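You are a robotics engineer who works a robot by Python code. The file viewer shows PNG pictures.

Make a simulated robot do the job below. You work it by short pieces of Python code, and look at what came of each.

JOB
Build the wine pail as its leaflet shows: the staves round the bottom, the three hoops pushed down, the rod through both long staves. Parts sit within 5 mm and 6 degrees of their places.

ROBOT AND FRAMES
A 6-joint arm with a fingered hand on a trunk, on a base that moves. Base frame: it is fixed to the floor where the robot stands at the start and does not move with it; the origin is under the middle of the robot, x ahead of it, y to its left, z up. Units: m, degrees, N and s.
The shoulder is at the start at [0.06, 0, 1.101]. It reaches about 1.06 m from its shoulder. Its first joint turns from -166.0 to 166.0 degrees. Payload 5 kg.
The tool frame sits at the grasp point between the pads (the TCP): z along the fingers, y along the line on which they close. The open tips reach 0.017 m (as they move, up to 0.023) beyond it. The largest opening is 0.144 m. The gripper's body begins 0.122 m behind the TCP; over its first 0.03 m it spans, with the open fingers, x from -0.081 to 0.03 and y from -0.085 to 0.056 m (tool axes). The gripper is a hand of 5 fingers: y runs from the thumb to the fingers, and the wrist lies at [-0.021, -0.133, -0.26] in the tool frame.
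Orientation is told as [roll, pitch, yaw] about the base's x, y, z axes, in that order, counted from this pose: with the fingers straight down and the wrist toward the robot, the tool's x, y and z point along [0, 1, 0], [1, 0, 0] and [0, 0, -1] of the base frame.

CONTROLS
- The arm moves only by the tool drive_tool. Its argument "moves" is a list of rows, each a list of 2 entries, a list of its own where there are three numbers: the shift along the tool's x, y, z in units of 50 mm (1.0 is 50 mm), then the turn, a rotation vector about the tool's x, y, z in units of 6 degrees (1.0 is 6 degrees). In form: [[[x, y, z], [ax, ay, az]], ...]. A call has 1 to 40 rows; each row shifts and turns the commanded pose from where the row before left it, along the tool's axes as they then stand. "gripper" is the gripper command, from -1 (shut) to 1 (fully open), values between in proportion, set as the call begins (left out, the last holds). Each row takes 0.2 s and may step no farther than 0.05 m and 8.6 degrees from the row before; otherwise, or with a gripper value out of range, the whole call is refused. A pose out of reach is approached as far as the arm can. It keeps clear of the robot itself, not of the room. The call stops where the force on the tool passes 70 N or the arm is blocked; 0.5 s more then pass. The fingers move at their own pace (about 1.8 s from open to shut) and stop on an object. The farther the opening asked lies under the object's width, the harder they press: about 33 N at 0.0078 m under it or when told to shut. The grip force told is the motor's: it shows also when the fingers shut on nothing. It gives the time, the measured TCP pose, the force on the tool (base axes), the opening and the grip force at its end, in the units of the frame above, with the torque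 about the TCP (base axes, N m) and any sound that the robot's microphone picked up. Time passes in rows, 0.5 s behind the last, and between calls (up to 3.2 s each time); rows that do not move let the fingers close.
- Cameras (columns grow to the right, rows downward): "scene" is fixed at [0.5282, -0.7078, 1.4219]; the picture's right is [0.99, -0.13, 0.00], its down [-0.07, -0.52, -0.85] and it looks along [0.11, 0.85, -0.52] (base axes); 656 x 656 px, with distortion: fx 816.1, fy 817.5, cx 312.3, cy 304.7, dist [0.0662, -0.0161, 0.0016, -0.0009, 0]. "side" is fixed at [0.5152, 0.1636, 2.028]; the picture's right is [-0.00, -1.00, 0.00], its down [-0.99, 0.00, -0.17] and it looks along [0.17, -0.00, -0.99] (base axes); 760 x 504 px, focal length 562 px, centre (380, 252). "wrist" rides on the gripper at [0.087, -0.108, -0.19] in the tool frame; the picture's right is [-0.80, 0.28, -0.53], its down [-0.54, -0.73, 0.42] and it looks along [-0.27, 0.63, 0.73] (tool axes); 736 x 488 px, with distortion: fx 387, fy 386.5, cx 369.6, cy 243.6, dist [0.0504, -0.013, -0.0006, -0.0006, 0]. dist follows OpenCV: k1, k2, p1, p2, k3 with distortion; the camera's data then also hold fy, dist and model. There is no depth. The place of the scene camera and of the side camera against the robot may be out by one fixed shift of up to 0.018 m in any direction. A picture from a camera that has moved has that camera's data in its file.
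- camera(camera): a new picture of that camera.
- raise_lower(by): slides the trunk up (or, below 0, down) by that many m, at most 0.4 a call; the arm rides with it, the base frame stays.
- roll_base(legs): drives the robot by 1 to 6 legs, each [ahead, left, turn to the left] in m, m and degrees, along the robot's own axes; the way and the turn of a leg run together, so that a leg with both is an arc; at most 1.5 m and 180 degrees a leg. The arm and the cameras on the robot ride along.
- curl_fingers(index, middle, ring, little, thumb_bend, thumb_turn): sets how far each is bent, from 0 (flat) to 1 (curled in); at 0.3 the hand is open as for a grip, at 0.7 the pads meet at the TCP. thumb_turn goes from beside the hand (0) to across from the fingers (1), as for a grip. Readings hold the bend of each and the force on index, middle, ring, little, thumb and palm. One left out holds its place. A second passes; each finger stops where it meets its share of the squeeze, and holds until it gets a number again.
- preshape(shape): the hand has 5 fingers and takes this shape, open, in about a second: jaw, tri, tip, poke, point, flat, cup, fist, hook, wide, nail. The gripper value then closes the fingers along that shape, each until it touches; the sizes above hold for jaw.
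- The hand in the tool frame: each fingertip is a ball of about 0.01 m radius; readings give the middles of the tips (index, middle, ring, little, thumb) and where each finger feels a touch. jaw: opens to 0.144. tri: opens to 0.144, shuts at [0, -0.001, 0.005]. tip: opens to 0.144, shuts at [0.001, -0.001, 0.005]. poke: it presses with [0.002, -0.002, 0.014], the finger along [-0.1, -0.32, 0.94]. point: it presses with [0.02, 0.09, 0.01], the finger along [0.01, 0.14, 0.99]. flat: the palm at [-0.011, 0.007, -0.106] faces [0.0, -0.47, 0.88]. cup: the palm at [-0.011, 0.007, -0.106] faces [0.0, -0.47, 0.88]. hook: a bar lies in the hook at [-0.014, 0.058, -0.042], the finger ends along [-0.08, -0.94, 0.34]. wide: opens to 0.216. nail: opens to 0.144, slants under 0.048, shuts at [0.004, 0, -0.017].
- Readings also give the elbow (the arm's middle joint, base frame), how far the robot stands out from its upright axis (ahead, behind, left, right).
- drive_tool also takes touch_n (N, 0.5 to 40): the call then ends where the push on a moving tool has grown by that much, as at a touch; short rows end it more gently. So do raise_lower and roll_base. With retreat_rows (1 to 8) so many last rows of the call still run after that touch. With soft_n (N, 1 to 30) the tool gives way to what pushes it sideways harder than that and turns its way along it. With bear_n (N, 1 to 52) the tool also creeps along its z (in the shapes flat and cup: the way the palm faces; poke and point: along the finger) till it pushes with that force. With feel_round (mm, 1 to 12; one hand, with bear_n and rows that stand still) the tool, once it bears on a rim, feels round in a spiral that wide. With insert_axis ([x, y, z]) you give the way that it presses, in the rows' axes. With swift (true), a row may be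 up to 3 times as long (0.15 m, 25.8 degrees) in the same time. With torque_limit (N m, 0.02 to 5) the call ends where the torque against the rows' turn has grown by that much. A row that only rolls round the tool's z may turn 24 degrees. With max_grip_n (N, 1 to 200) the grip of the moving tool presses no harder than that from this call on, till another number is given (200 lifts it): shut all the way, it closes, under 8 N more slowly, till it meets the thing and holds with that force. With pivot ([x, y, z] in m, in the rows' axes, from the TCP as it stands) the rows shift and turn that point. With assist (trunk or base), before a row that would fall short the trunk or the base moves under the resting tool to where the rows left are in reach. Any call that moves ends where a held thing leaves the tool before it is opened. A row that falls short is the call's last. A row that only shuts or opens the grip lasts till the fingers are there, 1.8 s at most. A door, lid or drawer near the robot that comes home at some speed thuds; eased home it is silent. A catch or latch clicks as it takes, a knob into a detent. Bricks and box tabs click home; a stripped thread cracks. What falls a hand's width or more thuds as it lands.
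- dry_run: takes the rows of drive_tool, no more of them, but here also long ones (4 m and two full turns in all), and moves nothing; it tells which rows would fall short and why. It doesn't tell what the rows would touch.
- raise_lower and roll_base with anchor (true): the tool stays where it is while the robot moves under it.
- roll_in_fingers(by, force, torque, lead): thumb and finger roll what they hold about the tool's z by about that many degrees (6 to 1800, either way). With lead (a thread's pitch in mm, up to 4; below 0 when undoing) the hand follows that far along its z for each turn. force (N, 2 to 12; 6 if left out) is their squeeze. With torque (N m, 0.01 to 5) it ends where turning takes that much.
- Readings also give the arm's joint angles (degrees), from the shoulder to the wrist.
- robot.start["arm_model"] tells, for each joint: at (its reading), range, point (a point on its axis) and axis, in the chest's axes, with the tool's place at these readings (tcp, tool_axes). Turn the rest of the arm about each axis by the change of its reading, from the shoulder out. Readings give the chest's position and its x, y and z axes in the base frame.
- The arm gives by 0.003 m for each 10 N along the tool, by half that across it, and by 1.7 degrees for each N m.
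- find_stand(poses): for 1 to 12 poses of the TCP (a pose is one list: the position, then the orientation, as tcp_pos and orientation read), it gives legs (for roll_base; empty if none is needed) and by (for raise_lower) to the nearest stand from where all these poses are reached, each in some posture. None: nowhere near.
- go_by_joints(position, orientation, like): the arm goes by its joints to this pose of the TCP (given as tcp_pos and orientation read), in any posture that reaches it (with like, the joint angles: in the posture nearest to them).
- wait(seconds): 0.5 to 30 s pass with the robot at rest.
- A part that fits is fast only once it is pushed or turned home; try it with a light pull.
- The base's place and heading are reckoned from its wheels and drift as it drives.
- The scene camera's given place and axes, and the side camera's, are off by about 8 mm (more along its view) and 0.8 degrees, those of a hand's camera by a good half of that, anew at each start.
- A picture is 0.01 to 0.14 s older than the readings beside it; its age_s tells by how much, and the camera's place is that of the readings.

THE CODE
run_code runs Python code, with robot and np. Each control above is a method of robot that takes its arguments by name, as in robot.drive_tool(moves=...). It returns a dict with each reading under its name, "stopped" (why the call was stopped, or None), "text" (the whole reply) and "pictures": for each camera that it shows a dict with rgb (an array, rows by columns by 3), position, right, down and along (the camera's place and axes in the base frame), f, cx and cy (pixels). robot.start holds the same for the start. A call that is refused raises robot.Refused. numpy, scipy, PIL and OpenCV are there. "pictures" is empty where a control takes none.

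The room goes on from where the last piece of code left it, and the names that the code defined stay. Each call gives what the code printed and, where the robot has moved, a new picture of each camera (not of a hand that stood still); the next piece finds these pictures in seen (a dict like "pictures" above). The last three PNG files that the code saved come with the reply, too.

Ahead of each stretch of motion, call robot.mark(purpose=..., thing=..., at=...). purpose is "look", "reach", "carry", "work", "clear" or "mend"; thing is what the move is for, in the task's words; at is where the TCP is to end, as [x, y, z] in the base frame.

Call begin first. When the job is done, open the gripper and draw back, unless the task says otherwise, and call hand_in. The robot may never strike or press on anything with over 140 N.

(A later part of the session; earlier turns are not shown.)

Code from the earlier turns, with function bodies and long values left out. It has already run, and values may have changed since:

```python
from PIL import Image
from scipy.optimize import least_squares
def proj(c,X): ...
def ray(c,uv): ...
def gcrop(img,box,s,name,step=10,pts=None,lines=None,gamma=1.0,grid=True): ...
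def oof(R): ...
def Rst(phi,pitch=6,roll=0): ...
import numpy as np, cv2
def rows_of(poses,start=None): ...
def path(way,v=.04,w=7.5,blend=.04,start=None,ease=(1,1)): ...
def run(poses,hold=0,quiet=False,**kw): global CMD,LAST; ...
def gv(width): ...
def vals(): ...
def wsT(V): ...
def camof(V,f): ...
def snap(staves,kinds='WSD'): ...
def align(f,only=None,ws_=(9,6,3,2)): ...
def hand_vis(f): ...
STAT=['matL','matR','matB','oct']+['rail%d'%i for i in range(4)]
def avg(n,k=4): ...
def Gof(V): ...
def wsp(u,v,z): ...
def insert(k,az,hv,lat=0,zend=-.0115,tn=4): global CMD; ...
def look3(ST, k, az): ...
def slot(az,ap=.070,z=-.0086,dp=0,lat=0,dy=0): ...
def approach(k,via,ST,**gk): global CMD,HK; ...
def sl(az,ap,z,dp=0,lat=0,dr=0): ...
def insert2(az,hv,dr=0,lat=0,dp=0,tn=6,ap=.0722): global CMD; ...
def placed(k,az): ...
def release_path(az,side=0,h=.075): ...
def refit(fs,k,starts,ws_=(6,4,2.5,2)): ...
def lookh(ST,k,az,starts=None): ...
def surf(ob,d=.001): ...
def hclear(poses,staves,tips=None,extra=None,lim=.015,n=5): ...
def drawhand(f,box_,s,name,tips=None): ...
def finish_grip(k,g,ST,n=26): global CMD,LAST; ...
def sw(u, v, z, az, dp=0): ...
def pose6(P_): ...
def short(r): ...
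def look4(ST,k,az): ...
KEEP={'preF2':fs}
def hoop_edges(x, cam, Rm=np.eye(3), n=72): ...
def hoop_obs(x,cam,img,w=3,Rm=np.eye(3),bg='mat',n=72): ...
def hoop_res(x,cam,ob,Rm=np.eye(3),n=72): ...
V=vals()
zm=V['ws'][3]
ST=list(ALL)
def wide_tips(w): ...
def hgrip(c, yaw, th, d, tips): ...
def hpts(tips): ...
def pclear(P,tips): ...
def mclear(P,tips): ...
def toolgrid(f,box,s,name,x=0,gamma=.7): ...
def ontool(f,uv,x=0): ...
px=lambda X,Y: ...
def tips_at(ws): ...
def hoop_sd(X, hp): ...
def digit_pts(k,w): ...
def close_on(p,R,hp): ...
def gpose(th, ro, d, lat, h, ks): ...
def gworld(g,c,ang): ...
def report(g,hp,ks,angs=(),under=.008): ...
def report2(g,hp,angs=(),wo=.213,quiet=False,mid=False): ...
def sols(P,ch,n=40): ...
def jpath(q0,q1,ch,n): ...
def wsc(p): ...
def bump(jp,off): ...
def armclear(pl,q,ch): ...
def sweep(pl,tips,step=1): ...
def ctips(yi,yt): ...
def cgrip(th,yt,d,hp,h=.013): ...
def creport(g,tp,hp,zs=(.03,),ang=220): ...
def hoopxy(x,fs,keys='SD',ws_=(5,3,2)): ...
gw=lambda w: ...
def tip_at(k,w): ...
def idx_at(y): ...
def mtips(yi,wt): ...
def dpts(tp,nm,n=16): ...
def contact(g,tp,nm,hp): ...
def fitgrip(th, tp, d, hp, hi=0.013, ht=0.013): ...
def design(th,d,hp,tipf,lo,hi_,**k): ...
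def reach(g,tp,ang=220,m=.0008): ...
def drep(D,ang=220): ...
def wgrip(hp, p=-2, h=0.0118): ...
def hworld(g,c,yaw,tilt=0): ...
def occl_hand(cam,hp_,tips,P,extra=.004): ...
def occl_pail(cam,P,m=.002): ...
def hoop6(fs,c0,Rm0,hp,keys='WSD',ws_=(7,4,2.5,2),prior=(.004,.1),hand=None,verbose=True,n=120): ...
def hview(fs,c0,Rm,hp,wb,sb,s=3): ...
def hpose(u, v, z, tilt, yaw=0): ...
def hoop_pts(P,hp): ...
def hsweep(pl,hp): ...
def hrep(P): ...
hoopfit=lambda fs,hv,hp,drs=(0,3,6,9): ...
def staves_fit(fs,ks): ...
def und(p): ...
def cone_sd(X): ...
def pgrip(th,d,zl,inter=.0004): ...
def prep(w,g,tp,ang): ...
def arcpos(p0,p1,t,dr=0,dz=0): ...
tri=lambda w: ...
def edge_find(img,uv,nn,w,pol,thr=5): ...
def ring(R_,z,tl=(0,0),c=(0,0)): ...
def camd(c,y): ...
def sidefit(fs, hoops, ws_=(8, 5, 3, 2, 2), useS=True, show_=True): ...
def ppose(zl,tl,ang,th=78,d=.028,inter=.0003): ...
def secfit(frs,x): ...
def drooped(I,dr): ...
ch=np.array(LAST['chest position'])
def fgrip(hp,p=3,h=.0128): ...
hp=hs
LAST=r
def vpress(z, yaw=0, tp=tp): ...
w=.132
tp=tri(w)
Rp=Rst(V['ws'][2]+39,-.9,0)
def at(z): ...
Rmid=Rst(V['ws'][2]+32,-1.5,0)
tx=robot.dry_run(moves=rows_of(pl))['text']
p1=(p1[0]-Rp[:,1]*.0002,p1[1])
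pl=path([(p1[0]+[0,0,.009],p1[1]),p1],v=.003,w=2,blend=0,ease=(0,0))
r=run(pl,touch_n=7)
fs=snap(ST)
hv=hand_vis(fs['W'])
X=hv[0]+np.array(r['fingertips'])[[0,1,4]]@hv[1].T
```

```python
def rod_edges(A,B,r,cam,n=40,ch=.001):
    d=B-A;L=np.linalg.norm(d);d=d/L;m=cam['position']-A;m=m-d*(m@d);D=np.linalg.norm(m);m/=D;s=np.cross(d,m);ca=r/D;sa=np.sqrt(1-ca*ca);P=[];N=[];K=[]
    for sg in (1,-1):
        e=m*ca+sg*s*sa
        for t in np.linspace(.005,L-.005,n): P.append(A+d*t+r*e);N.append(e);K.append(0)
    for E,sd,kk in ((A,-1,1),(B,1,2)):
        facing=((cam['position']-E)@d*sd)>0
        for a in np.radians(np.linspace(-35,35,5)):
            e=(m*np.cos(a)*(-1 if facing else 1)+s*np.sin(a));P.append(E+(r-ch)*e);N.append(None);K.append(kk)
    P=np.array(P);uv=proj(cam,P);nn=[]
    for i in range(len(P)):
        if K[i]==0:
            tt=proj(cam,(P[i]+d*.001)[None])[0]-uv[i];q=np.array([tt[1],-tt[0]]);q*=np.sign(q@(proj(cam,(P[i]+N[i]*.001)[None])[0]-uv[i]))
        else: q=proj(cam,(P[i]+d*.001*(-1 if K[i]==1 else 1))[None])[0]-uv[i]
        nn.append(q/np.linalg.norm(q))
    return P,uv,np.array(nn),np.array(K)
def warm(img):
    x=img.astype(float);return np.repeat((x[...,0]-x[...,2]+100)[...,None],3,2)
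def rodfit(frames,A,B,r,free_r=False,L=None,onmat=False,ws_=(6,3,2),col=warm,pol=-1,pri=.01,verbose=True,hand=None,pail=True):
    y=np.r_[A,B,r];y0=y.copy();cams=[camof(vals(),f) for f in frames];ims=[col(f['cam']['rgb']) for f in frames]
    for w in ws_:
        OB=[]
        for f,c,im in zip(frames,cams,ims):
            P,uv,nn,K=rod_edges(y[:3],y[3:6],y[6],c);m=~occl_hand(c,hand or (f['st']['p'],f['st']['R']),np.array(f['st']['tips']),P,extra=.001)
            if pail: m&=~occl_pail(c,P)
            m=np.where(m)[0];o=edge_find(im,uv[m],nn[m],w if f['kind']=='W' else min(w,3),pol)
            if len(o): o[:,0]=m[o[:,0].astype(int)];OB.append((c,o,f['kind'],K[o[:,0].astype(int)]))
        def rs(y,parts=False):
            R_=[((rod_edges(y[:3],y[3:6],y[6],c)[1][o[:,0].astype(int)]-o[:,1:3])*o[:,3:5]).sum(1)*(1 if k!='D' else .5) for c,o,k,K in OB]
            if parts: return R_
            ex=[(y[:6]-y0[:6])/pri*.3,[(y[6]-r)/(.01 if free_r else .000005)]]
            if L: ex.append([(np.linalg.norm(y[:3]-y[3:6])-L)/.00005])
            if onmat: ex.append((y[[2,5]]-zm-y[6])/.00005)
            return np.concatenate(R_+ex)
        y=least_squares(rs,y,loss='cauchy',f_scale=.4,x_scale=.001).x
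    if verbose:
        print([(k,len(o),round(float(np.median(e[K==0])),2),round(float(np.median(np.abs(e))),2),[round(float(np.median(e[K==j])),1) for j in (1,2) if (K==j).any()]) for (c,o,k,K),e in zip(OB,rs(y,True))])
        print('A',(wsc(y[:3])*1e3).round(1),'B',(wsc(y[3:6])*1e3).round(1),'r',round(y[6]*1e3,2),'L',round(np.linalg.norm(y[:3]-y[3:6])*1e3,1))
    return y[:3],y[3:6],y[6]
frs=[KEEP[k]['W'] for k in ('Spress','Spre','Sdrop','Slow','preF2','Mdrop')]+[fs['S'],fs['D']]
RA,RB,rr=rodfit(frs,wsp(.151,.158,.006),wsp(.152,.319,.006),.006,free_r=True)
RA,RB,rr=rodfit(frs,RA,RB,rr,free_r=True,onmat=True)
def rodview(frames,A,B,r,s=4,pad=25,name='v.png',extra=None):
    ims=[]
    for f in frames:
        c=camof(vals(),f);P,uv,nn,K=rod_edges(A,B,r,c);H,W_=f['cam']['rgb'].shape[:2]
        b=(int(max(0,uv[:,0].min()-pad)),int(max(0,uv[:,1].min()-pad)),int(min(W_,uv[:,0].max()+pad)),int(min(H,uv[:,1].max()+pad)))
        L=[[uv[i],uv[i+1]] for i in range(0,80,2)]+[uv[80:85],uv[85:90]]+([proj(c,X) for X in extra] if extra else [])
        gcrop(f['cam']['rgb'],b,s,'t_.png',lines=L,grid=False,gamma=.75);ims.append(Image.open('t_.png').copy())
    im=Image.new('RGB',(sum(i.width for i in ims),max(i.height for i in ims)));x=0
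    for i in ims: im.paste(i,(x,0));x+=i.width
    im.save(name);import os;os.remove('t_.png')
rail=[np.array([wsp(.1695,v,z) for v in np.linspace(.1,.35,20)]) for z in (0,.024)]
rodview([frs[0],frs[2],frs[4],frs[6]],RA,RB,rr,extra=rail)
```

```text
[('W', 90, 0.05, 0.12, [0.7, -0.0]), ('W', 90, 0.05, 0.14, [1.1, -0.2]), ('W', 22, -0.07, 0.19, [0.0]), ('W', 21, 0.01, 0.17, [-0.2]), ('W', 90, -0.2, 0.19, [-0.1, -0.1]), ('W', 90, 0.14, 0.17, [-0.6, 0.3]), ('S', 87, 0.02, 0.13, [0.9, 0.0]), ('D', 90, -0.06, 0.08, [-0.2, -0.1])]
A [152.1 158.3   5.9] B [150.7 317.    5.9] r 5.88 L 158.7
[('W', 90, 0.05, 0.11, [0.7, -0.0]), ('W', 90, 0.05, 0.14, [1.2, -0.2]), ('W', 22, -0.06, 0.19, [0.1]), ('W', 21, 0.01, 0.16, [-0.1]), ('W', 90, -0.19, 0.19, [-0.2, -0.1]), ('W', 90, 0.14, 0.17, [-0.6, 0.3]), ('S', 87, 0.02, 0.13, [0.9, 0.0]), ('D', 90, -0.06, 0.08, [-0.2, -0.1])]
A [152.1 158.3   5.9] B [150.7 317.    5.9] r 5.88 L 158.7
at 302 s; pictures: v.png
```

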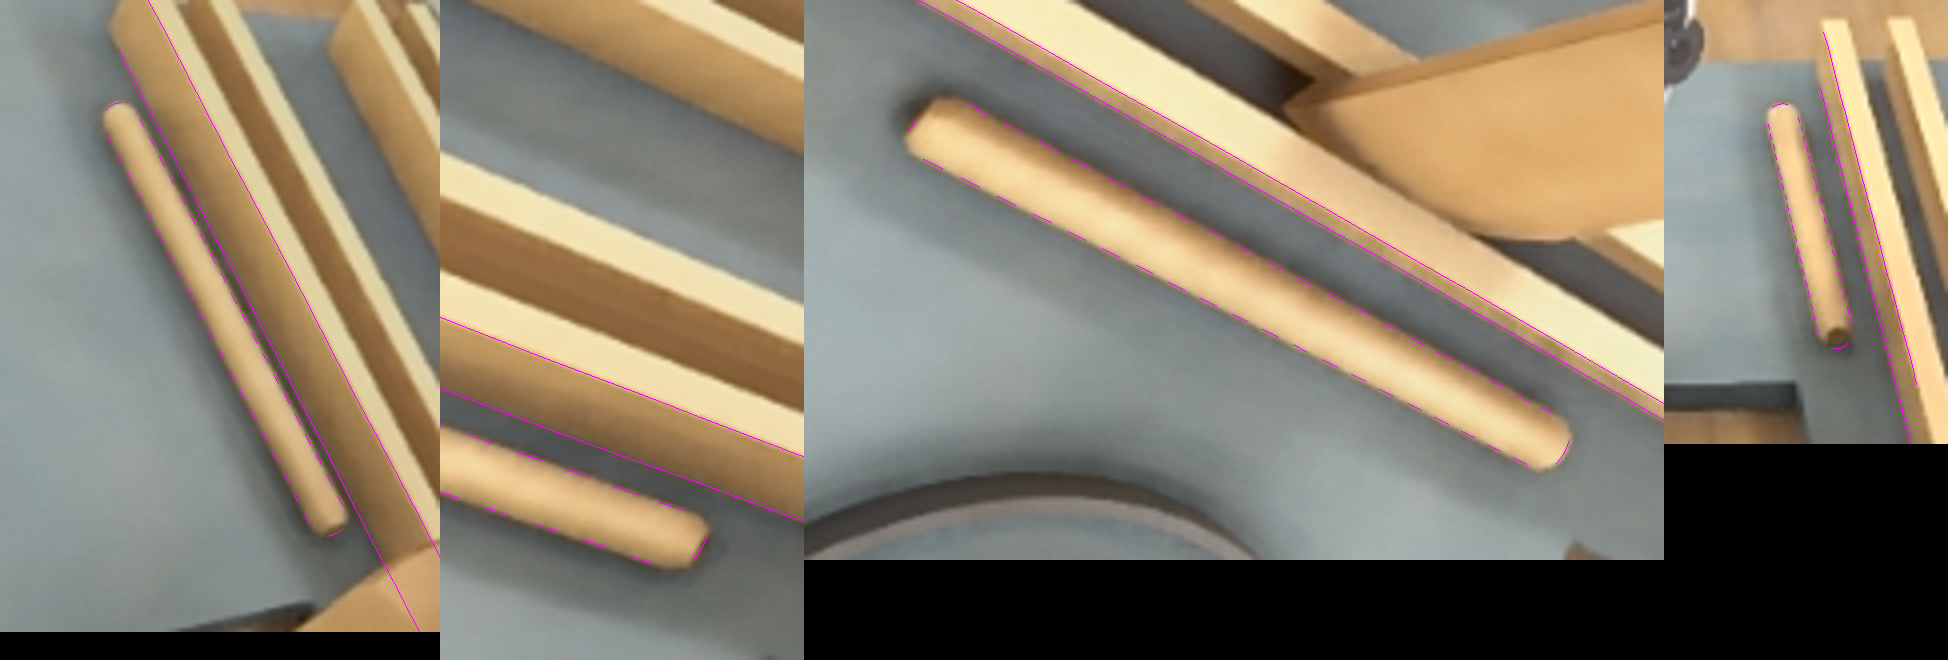

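```python
Sav=avg('scene',8)
ims=[]
for im,b,s in ((KEEP['Sdrop']['W']['cam']['rgb'],(140,325,270,488),5),(KEEP['Sdrop']['W']['cam']['rgb'],(350,400,460,488),5),(Sav,(270,190,340,300),8)):
    gcrop(im,b,s,'t_.png',grid=True,gamma=.8);ims.append(Image.open('t_.png').copy())
im=Image.new('RGB',(sum(i.width for i in ims),max(i.height for i in ims)));x=0
for i in ims: im.paste(i,(x,0));x+=i.width
im.save('v.png');import os;os.remove('t_.png')
Vv=vals();print({k:np.round(v,4) for k,v in Vv.items() if not k.startswith('n')})
```

```text
{'calS': array([ 0.0068, -0.005 ,  0.0045, -0.013 ,  0.0109, -0.0104]), 'calD': array([ 0.0119,  0.0068, -0.0102, -0.0004,  0.0035, -0.0106]), 'calW': array([-0.0027, -0.0008, -0.0075,  0.0014, -0.0107, -0.0067]), 'drift': array([-0.0006,  0.0003, -0.0003]), 'ws': array([ 0.6359,  0.0602, -7.5703,  0.8319]), 'mat': array([-0.0776,  0.1371,  0.3412,  0.3731,  0.1392, -0.1112, -0.3449,  0.0105]), 'oct': array([0.0543, 0.0671, 0.0189, 0.    ]), 'rail': array([0.1695, 0.2645, 0.0097, 0.0259, 0.0242, 0.0097, 0.3587]), 'G': array([0.1693, 0.2177, 0.1173, 0.055 , 0.069 , 0.0013]), 'F1': array([ 0.0725, -0.0009, -0.0086,  0.7775,  0.2562,  0.3242]), 'F2': array([ 0.0725, -0.0018, -0.0086,  0.7   ,  0.    ,  0.    ]), 'F3': array([ 0.0725, -0.0023, -0.0089,  2.7111,  0.2307,  0.011 ]), 'F4': array([ 0.0726, -0.0022, -0.0085,  0.9696,  0.0559, -0.0347]), 'B1': array([ 0.0722, -0.0021, -0.0088,  2.0735, -0.1457,  0.0107]), 'B2': array([ 0.0724, -0.0023, -0.0092,  1.6659, -0.0269,  0.    ]), 'B3': array([ 0.0725, -0.0013, -0.0086,  1.7253,  0.2301,  0.1734]), 'B4': array([ 0.0725, -0.0006, -0.0088,  1.5986, -0.0058, -0.0534]), 'B3h': array([-0.0011,  0.0062,  0.0412, -2.509 , -5.2521, -1.4101]), 'Gf': array([0.0324, 0.0028, 0.0004]), 'B1h': array([-0.002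 ,  0.0054,  0.0445,  0.2563, -5.6444, -1.5175]), 'B4h': array([ -0.0035,   0.0046,  -0.0086,  -3.2544, -17.3371,  -2.9612]), 'B2h': array([ 0.0049,  0.0042, -0.0082,  2.5763, -7.2551, -5.3125]), 'F4h': array([-0.0036,  0.0058, -0.008 , -0.8581, -5.3733, 12.0594]), 'F3h': array([-0.0117,  0.0039, -0.008 , -0.9802, -6.237 , 31.3005]), 'F1h': array([ 0.0036,  0.0065, -0.0087, -0.3308, -6.2987, -2.8363]), 'F2h': array([-0.0032,  0.0046, -0.0077,  0.4726, -6.7217, 11.5932])}
at 302 s; pictures: v.png
```

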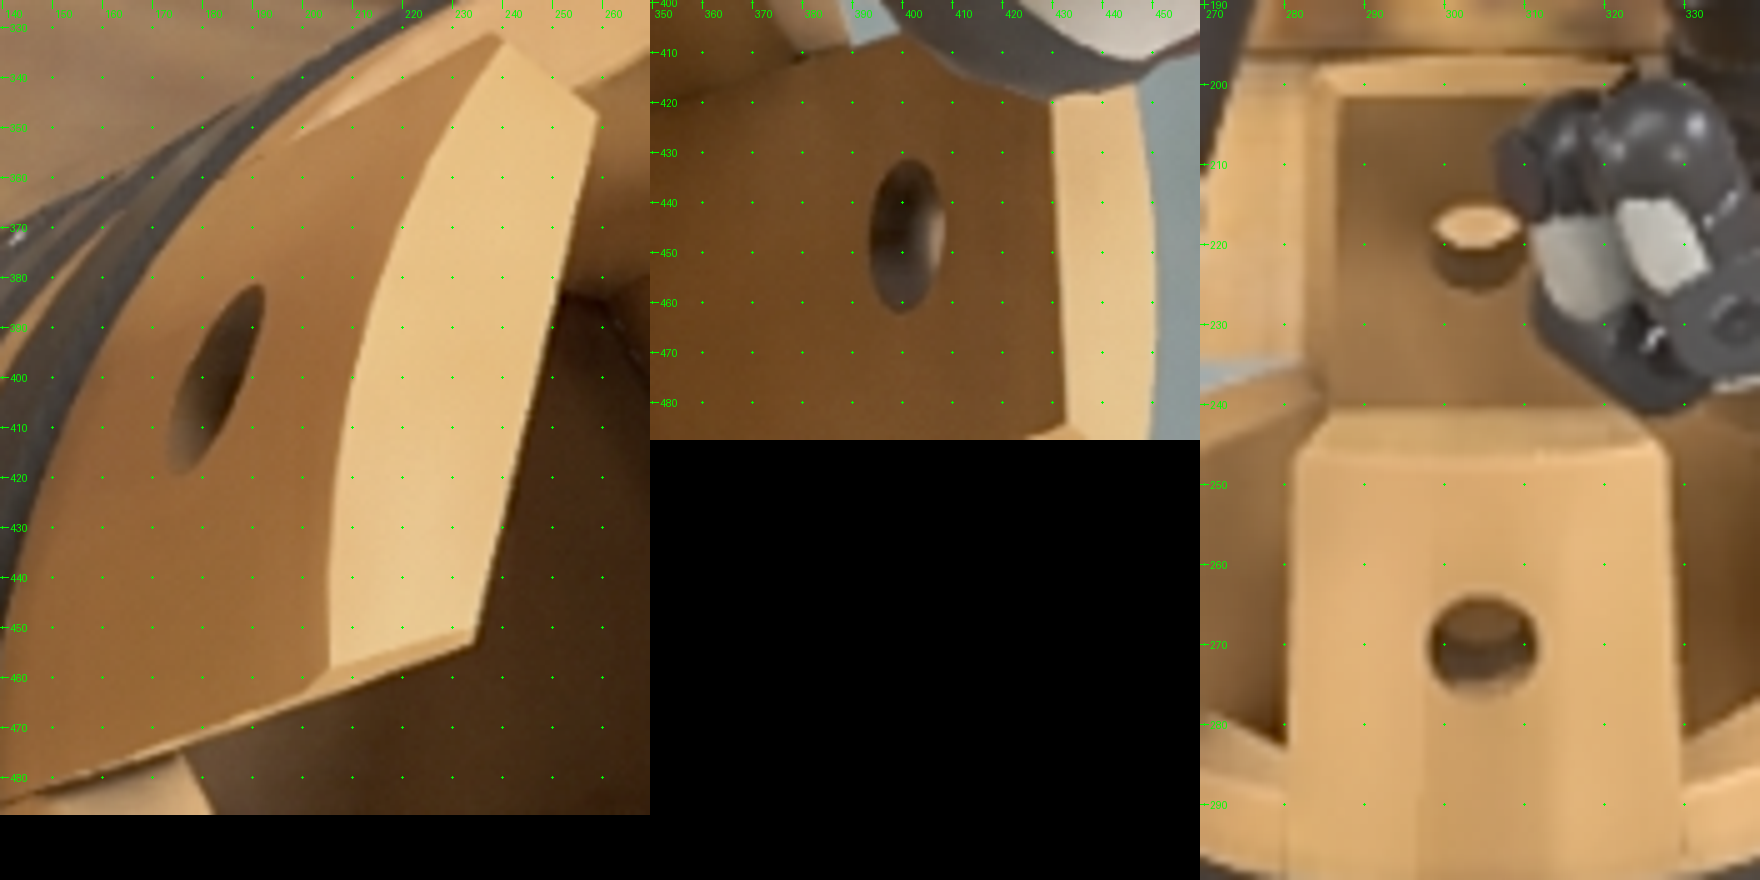

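```python
def hole_ring(u,z,rh,side,face,off=0,n=48):
    a=np.arange(n)*2*np.pi/n;uu=u+rh*np.cos(a);zz=z+rh*np.sin(a)
    if face=='o': Rc=.066+.1173*(.1606-zz)+off;vv=np.sqrt(Rc**2-(uu-u)**2)
    else: vv=.0490+.1173*(.186-zz)+off
    return wsp(0,0,0)+np.c_[uu,side*vv,zz]@wsT(V)[1].T
fS=dict(KEEP['Sdrop']['S']); 
views=[(KEEP['Sdrop']['W'],1,'o'),(KEEP['Sdrop']['W'],-1,'i'),(KEEP['Slow']['W'],1,'o'),(KEEP['Slow']['W'],-1,'i')]+[(KEEP[k]['S'],sd,fc) for k in ('Sdrop','Spre','Mdrop','Ldrop') for sd,fc in((-1,'o'),(1,'i'))]
def hrs(y,sd,fc): return hole_ring(y[0] if sd<0 else y[2],y[1] if sd<0 else y[3],y[4],sd,fc,y[5+(sd>0)*2+(fc=='o')])
y=np.array([0,.186,0,.186,.007,0,0,0,0.])
# start from the clicked centres
for f,px,vv in ((KEEP['Sdrop']['W'],(182.5,400.3),.063),(KEEP['Sdrop']['W'],(400.8,446.8),-.049),(fS,(304.7,270.3),-.063),(fS,(304.3,220.3),.049)):
    c=camof(vals(),f);o=wsc(c['position']);d=np.ravel(ray(c,np.array(px)))@wsT(V)[1];t=(vv-o[1])/d[1];print(((o+t*d)*1e3).round(1))
```

```text
[ -0.2  63.  182.6]
[ -0.6 -49.  184.4]
[ -0. -63. 184.]
[  0.1  49.  184.6]
at 302 s; pictures: none, as the robot has not moved
```

```python
y=np.array([0,.184,0,.184,.007,0,0,0,0.]);y0=y.copy()
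for w_ in (3,2,1.5):
    OB=[]
    for f,sd,fc in views:
        c=camof(vals(),f);P=hrs(y,sd,fc);uv=proj(c,P);tt=np.roll(uv,-1,0)-np.roll(uv,1,0);nn=np.c_[tt[:,1],-tt[:,0]];nn/=np.linalg.norm(nn,axis=1)[:,None];nn*=np.sign(((uv-uv.mean(0))*nn).sum(1))[:,None]
        m=np.where(~occl_hand(c,(f['st']['p'],f['st']['R']),np.array(f['st']['tips']),P,extra=0))[0]
        o=edge_find(f['cam']['rgb'],uv[m],nn[m],w_ if f['kind']=='W' else min(w_,1.5),0,8)
        if len(o): o[:,0]=m[o[:,0].astype(int)];OB.append((c,o,sd,fc,f['kind']))
    rs=lambda y:[((proj(c,hrs(y,sd,fc)[o[:,0].astype(int)])-o[:,1:3])*o[:,3:5]).sum(1)*(.5 if k=='W' else .7) for c,o,sd,fc,k in OB]
    y=least_squares(lambda y:np.concatenate(rs(y)+[y[5:]/.001]),y,loss='cauchy',f_scale=.3,x_scale=.001).x
print((y*1e3).round(2),[(k,sd,fc,len(o),round(float(np.median(np.abs(e))),2)) for (c,o,sd,fc,k),e in zip(OB,rs(y))])
HOL=y.copy()
ims=[]
for f,b,s in ((KEEP['Sdrop']['W'],(160,370,210,430),9),(KEEP['Sdrop']['W'],(380,420,420,470),9),(KEEP['Sdrop']['S'],(285,205,325,285),9)):
    c=camof(vals(),f);L=[]
    for sd in(1,-1):
        for fc in 'oi':
            uv=proj(c,hrs(y,sd,fc));L+=[[uv[i],uv[i+1]] for i in range(0,48,2)]
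    gcrop(f['cam']['rgb'],b,s,'t_.png',grid=False,gamma=.8,lines=L);ims.append(Image.open('t_.png').copy())
im=Image.new('RGB',(sum(i.width for i in ims),max(i.height for i in ims)));x=0
for i in ims: im.paste(i,(x,0));x+=i.width
im.save('v.png');os.remove('t_.png')
```

```text
[  0.18 182.16  -0.   182.34   7.11   1.39  -3.28   3.2   -0.41] [('W', 1, 'o', 41, 0.1), ('W', -1, 'i', 46, 0.1), ('W', 1, 'o', 44, 0.15), ('W', -1, 'i', 41, 0.13), ('S', -1, 'o', 42, 0.09), ('S', 1, 'i', 44, 0.08), ('S', -1, 'o', 43, 0.08), ('S', 1, 'i', 47, 0.08), ('S', -1, 'o', 41, 0.07), ('S', 1, 'i', 46, 0.07), ('S', -1, 'o', 43, 0.26), ('S', 1, 'i', 46, 0.11)]
at 302 s; pictures: v.png
```

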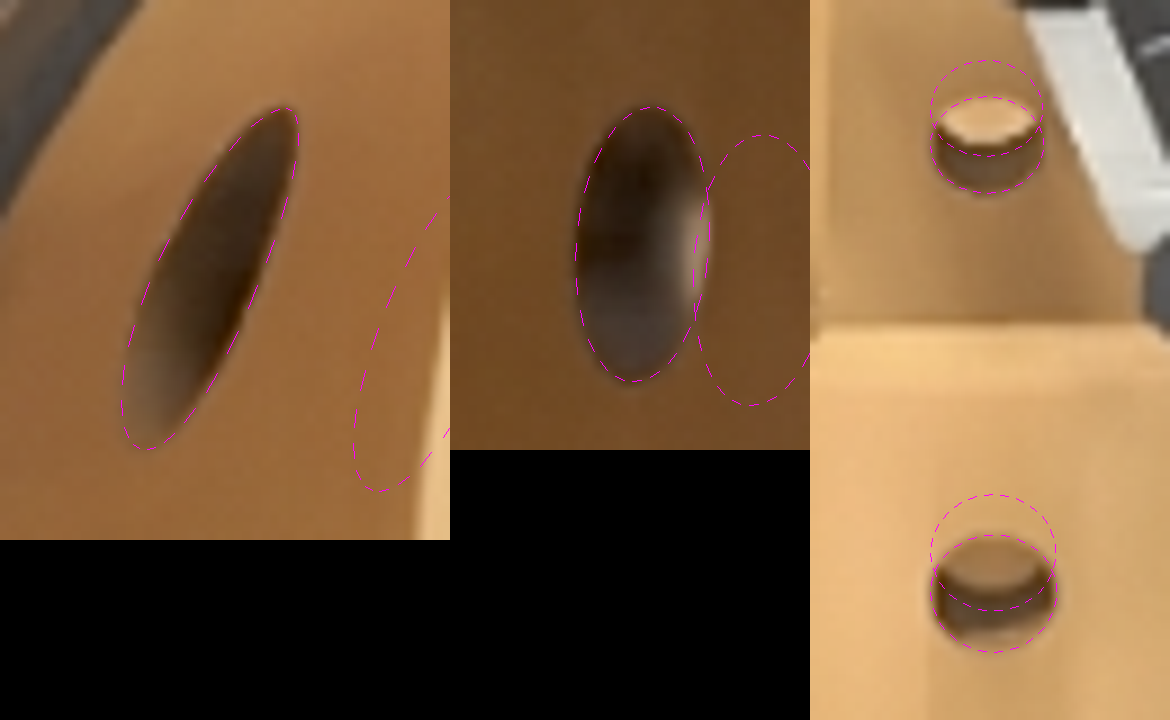

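```python
CMD=list(hv)
yw=V['ws'][2]
pl=path([(wsp(.002,.002,.215),hv[1]),(wsp(.035,.040,.255),Rst(yw+25,-2,0))],v=.03,w=6,blend=.03)
tpo=tri(.144);tpo[2:4]=np.array(LAST['fingertips'])[2:4]
print([(wsc(P[0])*1e3).round(0) for P in pl]);print(sweep(pl,tpo));hclear([tuple(hv)]+pl,ST,tpo)
tx=robot.dry_run(moves=rows_of(pl))['text'];print(tx[:30])
robot.mark(purpose='clear',thing='small hoop',at=[float(x) for x in pl[-1][0]])
r=run(pl,gripper=1)
robot.mark(purpose='reach',thing='rod',at=[float(x) for x in wsp(.16,.18,.06)])
r=robot.preshape(shape='nail');LAST=r;print(r['text'])
```

```text
[array([  0.,   1., 170.]), array([  1.,   1., 192.]), array([  6.,   6., 220.]), array([ 19.,  22., 236.]), array([ 30.,  34., 248.]), array([ 35.,  40., 255.])]
[(6, 156), (17, 178), (31, 205), (37, 221), (51, 232), (50, 239)]
  hand: [('F3', 'th', 3.0, 0.0), ('B4', 'f0', 4.2, 0.0), ('B1', 'f2', 5.4, 0.0), ('B4', 'f1', 5.8, 0.0), ('B1', 'f3', 6.3, 0.0), ('B3', 'f0', 6.7, 0.0), ('F4', 'f1', 8.4, 0.0), ('F2', 'th', 12.3, 0.0)]
every row is in reach
fingerti
{'stopped': None, 'clock': 303.6, 'tcp_pos': [0.6773, 0.0949, 1.0851], 'orientation': [-0.1, -1.8, 17.4], 'contact_force': [0.9, -0.8, -0.1], 'wrist_torque': [-0.01, 0.01, -0.03], 'gripper_width': 0.1408, 'finger_force': 0.1, 'finger forces': [0.1, 0.0, 0.1, 0.0, 0.0, 0.1], 'joint angles': [-13.0, -17.4, 0.0, 119.5, -7.6, 45.7, -18.9]}
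   joints allow a turn about the tool's z of [150.0, -110.0]
  off mm [ 1.4 -0.4 -1.8] deg [-0.16  0.16 -0.03]
clock: 304.5
tcp_pos: [0.6775, 0.0945, 1.0856]
orientation: [-0.1, -1.8, 17.4]
contact_force: [0.0, -0.1, -0.1]
wrist_torque: [0.02, 0.01, 0.02]
gripper_width: 0.1318
finger_force: 0.1
shape: nail
bend: [0.3, 0.92, 0.95, 0.96, 0.32, 0.97]
finger forces: [0.0, 0.0, 0.0, 0.1, 0.0, 0.0]
fingertips: [[0.0001, 0.0816, 0.0029], [-0.014, -0.0055, -0.0656], [-0.0348, -0.0098, -0.0786], [-0.0517, -0.012, -0.0876], [-0.0002, -0.0838, 0.0029]]
joint angles: [-12.9, -17.4, 0.0, 119.5, -7.4, 45.6, -19.1]
elbow: [0.1495, -0.0589, 1.3872]
trunk travel left (down, up): [-0.449, 0.141]
robot x, y, heading: [0.1531, -0.0433, 0.2]
stands out: [0.615, 0.319, 0.319, 0.319]
chest position: [0.1561, -0.0439, 1.0393]
chest axes: [[1.0, -0.0012, -0.0003], [0.0012, 1.0, -0.0006], [0.0003, 0.0006, 1.0]]
at 305 s; pictures: scene, wrist, side
```

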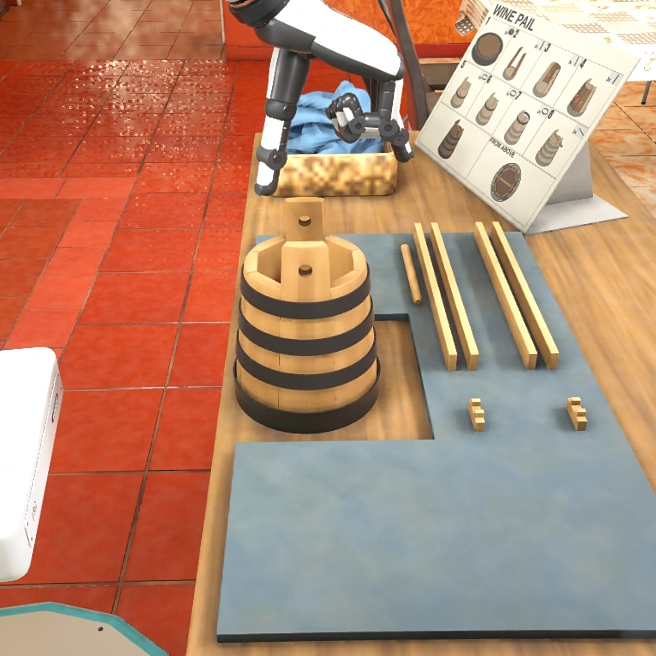

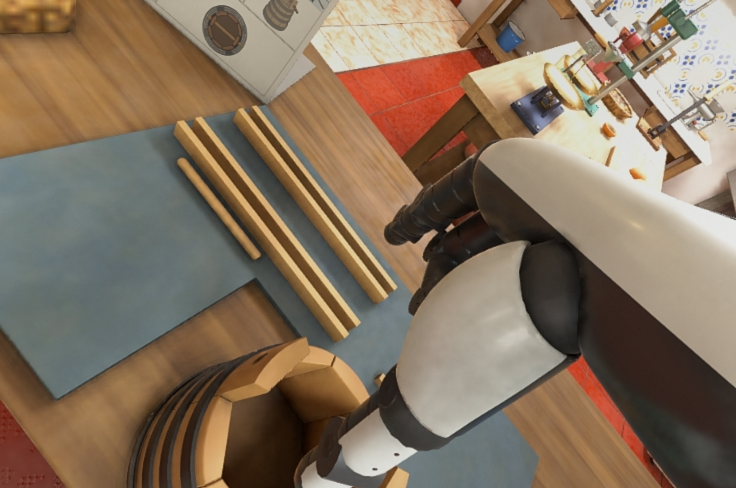

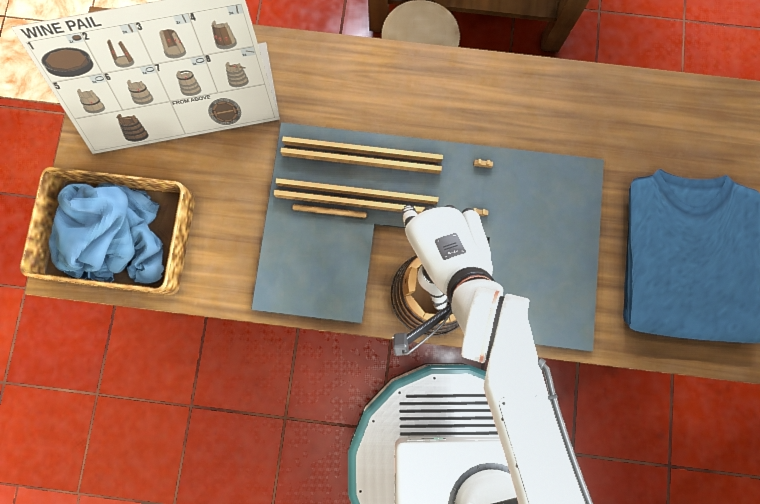

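```python
fs=snap(ST); KEEP['clear1']=fs; SAV1=avg('scene',8); DAV1=avg('side',8)
align(fs['W'],only=STAT); hv=hand_vis(fs['W']); print(wsc(hv[0]), wsc(pl[-1][0]))
CMD=list(hv)
pl=path([(wsp(.125,.145,.24),Rst(yw+12,-4,0)),(wsp(.168,.181,.12),Rst(yw+1,-8,0)),(wsp(.172,.181,.058),Rst(yw,-8,0))],v=.042,w=6,blend=.07)
tpo=np.array(LAST['fingertips'])
print(len(pl),[(wsc(P[0])*1e3).round(0) for P in pl]);print(sweep(pl,tpo)); print(armclear(pl,np.array(LAST['joint angles']),ch))
tx=robot.dry_run(moves=rows_of(pl))['text'];print(tx[:30])
```

```text
n219 [-0.      0.0003  0.0002 -0.0008 -0.0004 -0.0015] 311 0.1
[0.0361 0.04   0.253 ] [0.035 0.04  0.255]
10 [array([ 46.,  52., 251.]), array([ 65.,  75., 249.]), array([ 91., 105., 245.]), array([116., 135., 240.]), array([135., 153., 213.]), array([148., 164., 177.]), array([160., 175., 141.]), array([169., 181., 103.]), array([171., 181.,  74.]), array([172., 181.,  58.])]
[(36, 235), (23, 232), (25, 227), (54, 221), (76, 192), (91, 155), (96, 117), (85, 78), (75, 49), (70, 33)]
Traceback (most recent call last):
  File "code177", line 7, in <module>
    print(len(pl),[(wsc(P[0])*1e3).round(0) for P in pl]);print(sweep(pl,tpo)); print(armclear(pl,np.array(LAST['joint angles']),ch))
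                                                                                      ~~~~~~~~^^^^^^^^^^^^^^^^^^^^^^^^^^^^^^^^^^^^^^
  File "code102", line 5, in armclear
    T=track(pl,q,ch);m=9
  File "code10", line 16, in track
    q,e,s=ik(Rz(hd).T@(p-ch),Rz(hd).T@R,q); out.append(np.r_[q,e*1000,s])
          ~~^^^^^^^^^^^^^^^^^^^^^^^^^^^^^^
  File "code8", line 41, in ik
    dq=np.degrees(J.T@np.linalg.solve(J@J.T+1e-5*np.eye(6),e)); q+=dq*min(1,15/np.abs(dq).max())
                                                                ^^^^^^^^^^^^^^^^^^^^^^^^^^^^^^^^
ValueError: operands could not be broadcast together with shapes (7,) (6,) (7,)
at 305 s; pictures: none, as the robot has not moved
```

```python
q6=lambda: np.delete(np.array(LAST['joint angles']),2)
print(armclear(pl,q6(),ch))
tx=robot.dry_run(moves=rows_of(pl))['text'];print(tx[:30])
assert tx.startswith('every')
robot.mark(purpose='reach',thing='rod',at=[float(x) for x in pl[-1][0]])
r=run(pl,gripper=gv(.024)); print(r['fingertips'],r['bend'])
fs=snap(ST); KEEP['rodhov']=fs
align(fs['W'],only=STAT); hv=hand_vis(fs['W']); print(wsc(hv[0]), wsc(pl[-1][0]),oof(hv[1]),oof(pl[-1][1]))
Sav=avg('scene',8)
gcrop(Sav,(340,140,480,320),6,'v.png',gamma=.7,grid=False)
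```

```text
(array([[-14.6566, -15.4444, 118.3206, -10.2604,  44.179 , -13.6194,   0.0009,   0.0737],
       [-17.8081, -11.4337, 115.2958, -16.1418,  42.711 ,  -3.5657,   0.0096,   0.0741],
       [-21.4467,  -5.8214, 110.6251, -24.1239,  42.2536,   8.8747,   0.    ,   0.0768],
       [-24.5368,   0.0465, 105.3363, -31.6911,  43.1769,  19.866 ,   0.    ,   0.081 ],
       [-26.6738,   4.7857, 104.2677, -39.5526,  41.0059,  32.5994,   0.0172,   0.0782],
       [-28.1746,   8.8865, 104.9876, -48.1277,  38.2869,  46.0613,   0.    ,   0.0731],
       [-29.5808,  13.5635, 104.8433, -57.3975,  37.0936,  59.557 ,   0.017 ,   0.0699],
       [-30.3599,  17.9365, 105.0372, -65.2815,  35.8881,  70.9079,   0.0088,   0.0664],
       [-30.384 ,  20.6203, 105.9315, -70.1981,  34.157 ,  77.9441,   0.0039,   0.0625],
       [-30.3867,  22.1352, 106.2887, -72.9911,  33.3753,  81.7681,   0.0003,   0.0606]]), 60)
every row is in reach
fingerti
{'stopped': None, 'clock': 307.1, 'tcp_pos': [0.8301, 0.2154, 0.8887], 'orientation': [0.0, -8.1, -7.6], 'contact_force': [0.0, -0.9, 0.0], 'wrist_torque': [0.04, -0.02, 0.0], 'gripper_width': 0.0244, 'finger_force': 0.0, 'finger forces': [0.0, 0.0, 0.0, 0.1, 0.0, 0.0], 'joint angles': [-30.5, 21.9, 0.0, 106.6, -73.4, 33.5, 82.2]}
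   joints allow a turn about the tool's z of [130.0, -20.0]
  off mm [-0.2 -1.6 -1.2] deg [-0.01 -0.1  -0.03]
[[0.0039, 0.0199, -0.0172], [-0.0129, -0.0062, -0.0683], [-0.0348, -0.01, -0.0795], [-0.0502, -0.0121, -0.0898], [0.0038, -0.0225, -0.0185]] [0.73, 0.94, 0.96, 0.97, 0.49, 1.0]
n222 [0.0023 0.0009 0.     0.0001 0.0055 0.0006] 285 0.11
[0.1711 0.1802 0.0571] [0.172 0.181 0.058] [ 0.1026 -7.9727 -7.4788] [ 0.     -8.     -7.5703]
at 307 s; pictures: scene, wrist, side, v.png
```

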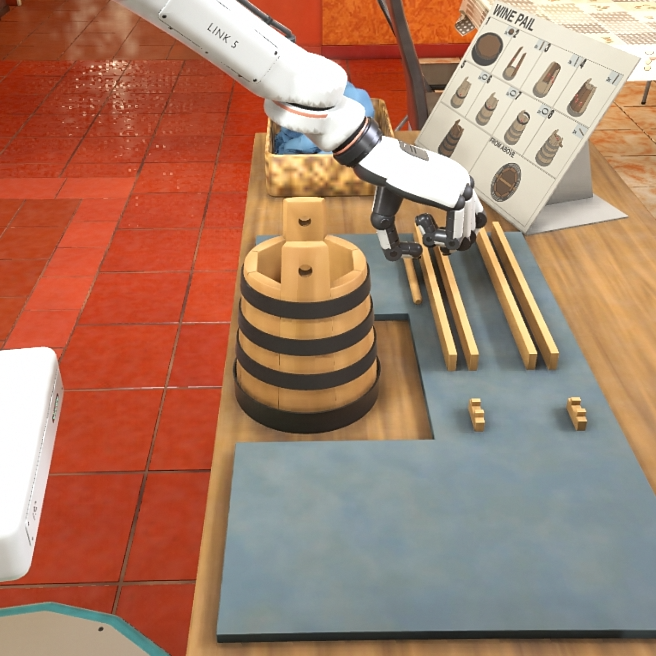

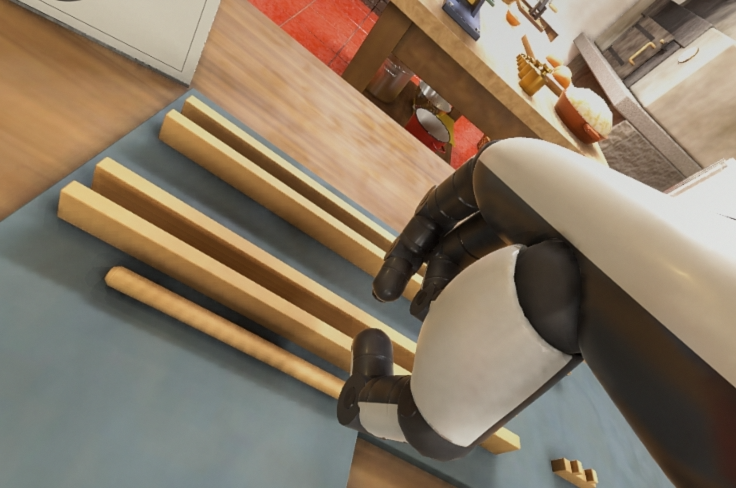

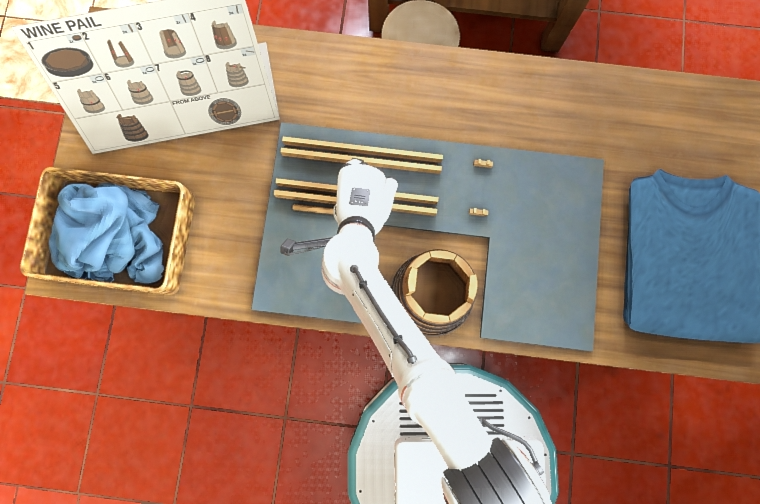

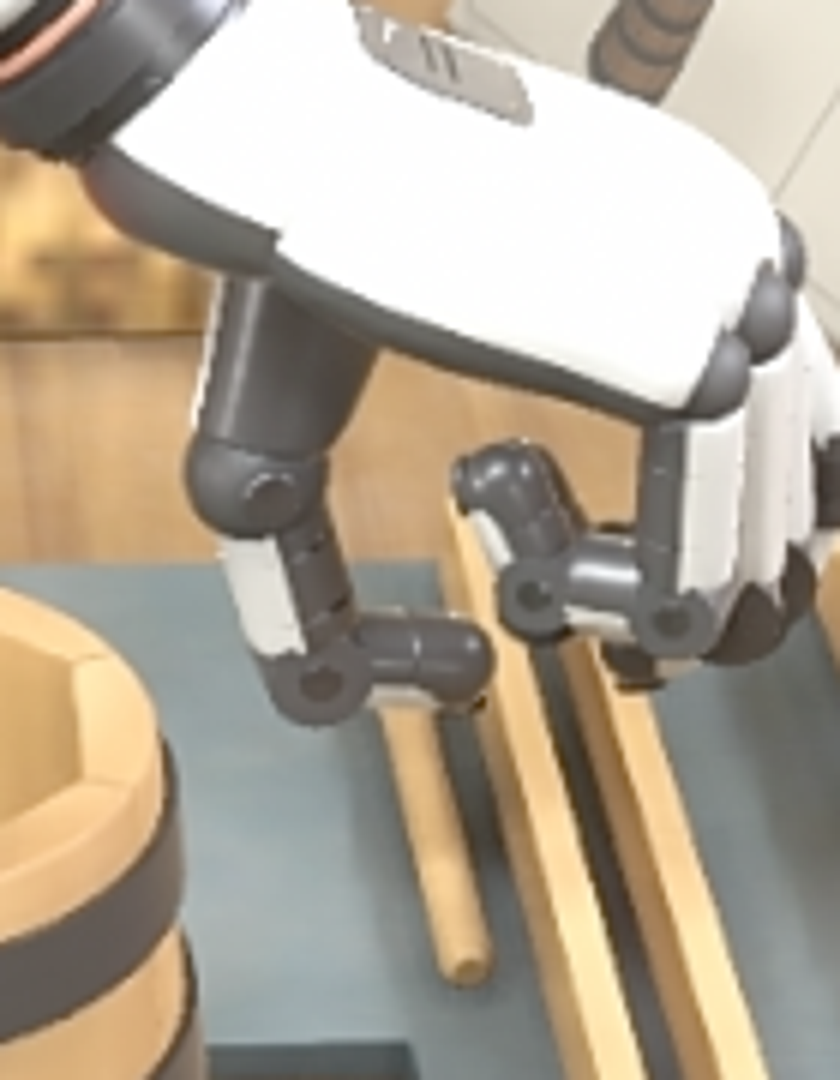

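```python
Wav=avg('wrist',8)
gcrop(Wav,(320,180,500,460),4,'v.png',gamma=.5,grid=True,step=20)
gcrop(KEEP['Sdrop']['S']['cam']['rgb'],(300,190,440,290),9,'v2.png',gamma=.6,grid=False)
gcrop(SAV1,(245,90,425,205),8,'v3.png',gamma=.6,grid=False)
```

```text
at 307 s; pictures: v.png, v2.png, v3.png
```

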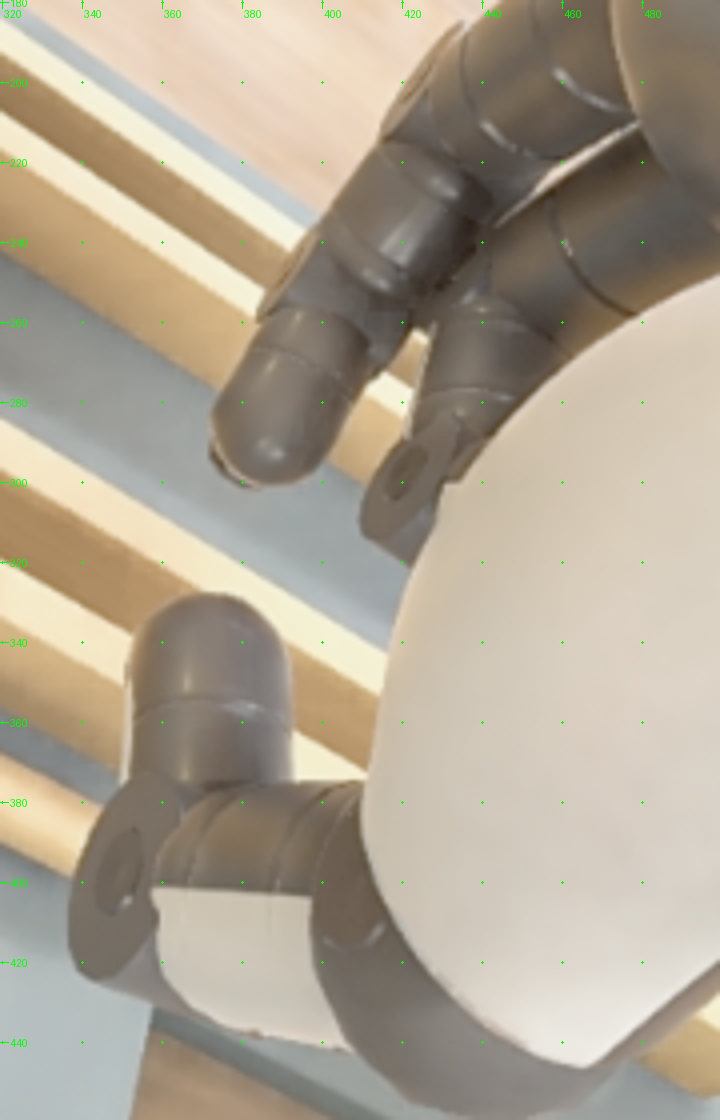

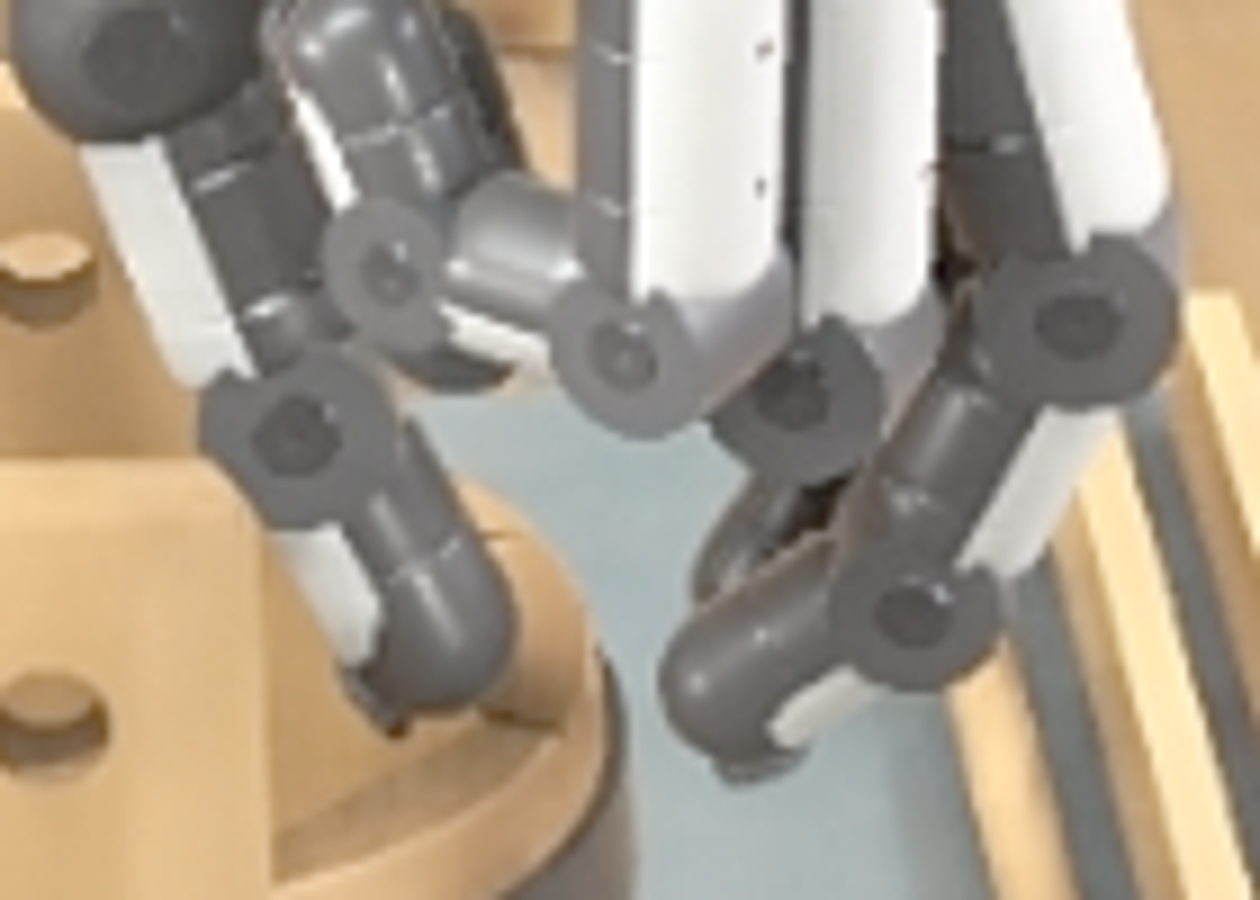

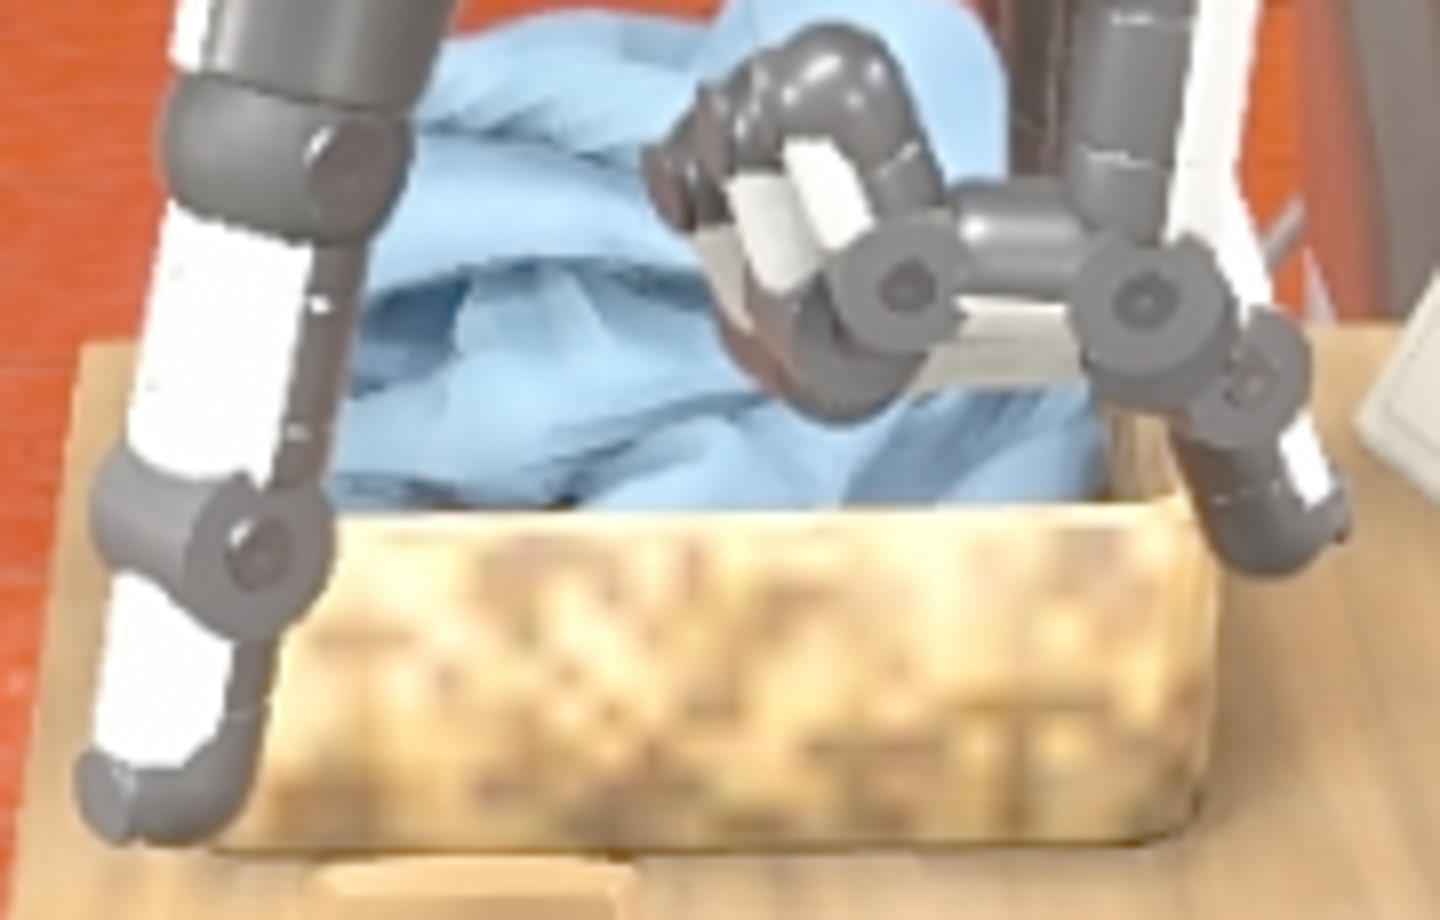

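```python
def intool(f,H,px,x):
    c=camof(vals(),f);o=(c['position']-H[0])@H[1];d=np.ravel(ray(c,np.array(px,float)))@H[1];t=(x-o[0])/d[0];return ((o+t*d)*1e3).round(1)
Hd=hand_vis(KEEP['Sdrop']['W'])
cp=lambda b,s,p:(b[0]+p[0]/s-.5,b[1]+p[1]/s-.5)
print('tri .019')
for nm,p,x in (('thball',(435,632),0),('thnail',(395,738),-.004),('thnailbase',(343,672),-.003),('thDIP',(296,435),-.012),('midball',(735,685),-.013),('midnail',(718,775),-.015),('midDIP',(915,610),-.023),('midPIP',(1078,318),-.026)):
    print(nm,intool(KEEP['Sdrop']['S'],Hd,cp((300,190),9,p),x))
print('nail .024')
for nm,p,x in (('thball',(450,655),.004),('thnail',(486,703),0.002),('thnailbase',(440,715),0),('thDIP',(320,683),-.008),('thMCP',(272,492),-.012),('ixnail',(615,686),.002),('ixnailbase',(665,688),.002),('ixDIPbottom',(745,665),-.005)):
    print(nm,intool(fs['S'],hv,cp((340,140),6,p),x))
for nm,p,x in (('ixball',(386.5,286),.004),('ixDIP',(391,246),.014),('ixPIP',(426,196),.016),('thball',(372,347),.004),('thDIP',(350,396),.016),('ixnail',(376,299),.004)):
    print(nm,intool(fs['W'],hv,p,x))
c=camof(vals(),fs['W']);print(proj(c,hv[0]+np.array(LAST['fingertips'])[[0,4]]@hv[1].T))
c=camof(vals(),fs['S']);print((proj(c,hv[0]+np.array(LAST['fingertips'])[[0,4]]@hv[1].T)-[340,140]+.5)*6)
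```

```text
tri .019
thball [  0.  -19.2   5. ]
thnail [ -4.  -24.3  16.9]
thnailbase [ -3.  -30.    8.7]
thDIP [-12.  -30.9 -26.1]
midball [-13.   18.    5.5]
midnail [-15.   15.6  16.1]
midDIP [-23.   40.4  -9. ]
midPIP [-26.   60.2 -45.7]
nail .024
thball [  4.  -21.8 -19.4]
thnail [  2.  -14.9  -7. ]
thnailbase [  0.  -25.5  -6.7]
thDIP [ -8.  -51.7 -23.6]
thMCP [-12.  -57.6 -74. ]
ixnail [ 2.  13.9 -6.9]
ixnailbase [ 2.  24.9 -4.6]
ixDIPbottom [ -5.   41.9 -11.7]
ixball [  4.   18.9 -17.2]
ixDIP [ 14.   39.3 -27. ]
ixPIP [ 16.   61.7 -56.6]
thball [  4.  -23.7 -21.9]
thDIP [ 16.  -57.8 -38.7]
ixnail [ 4.  12.6 -8.5]
[[387.05   284.8092]
 [369.4623 346.6189]]
[[637.6919 637.8052]
 [447.1039 659.2315]]
at 307 s; pictures: none, as the robot has not moved
```

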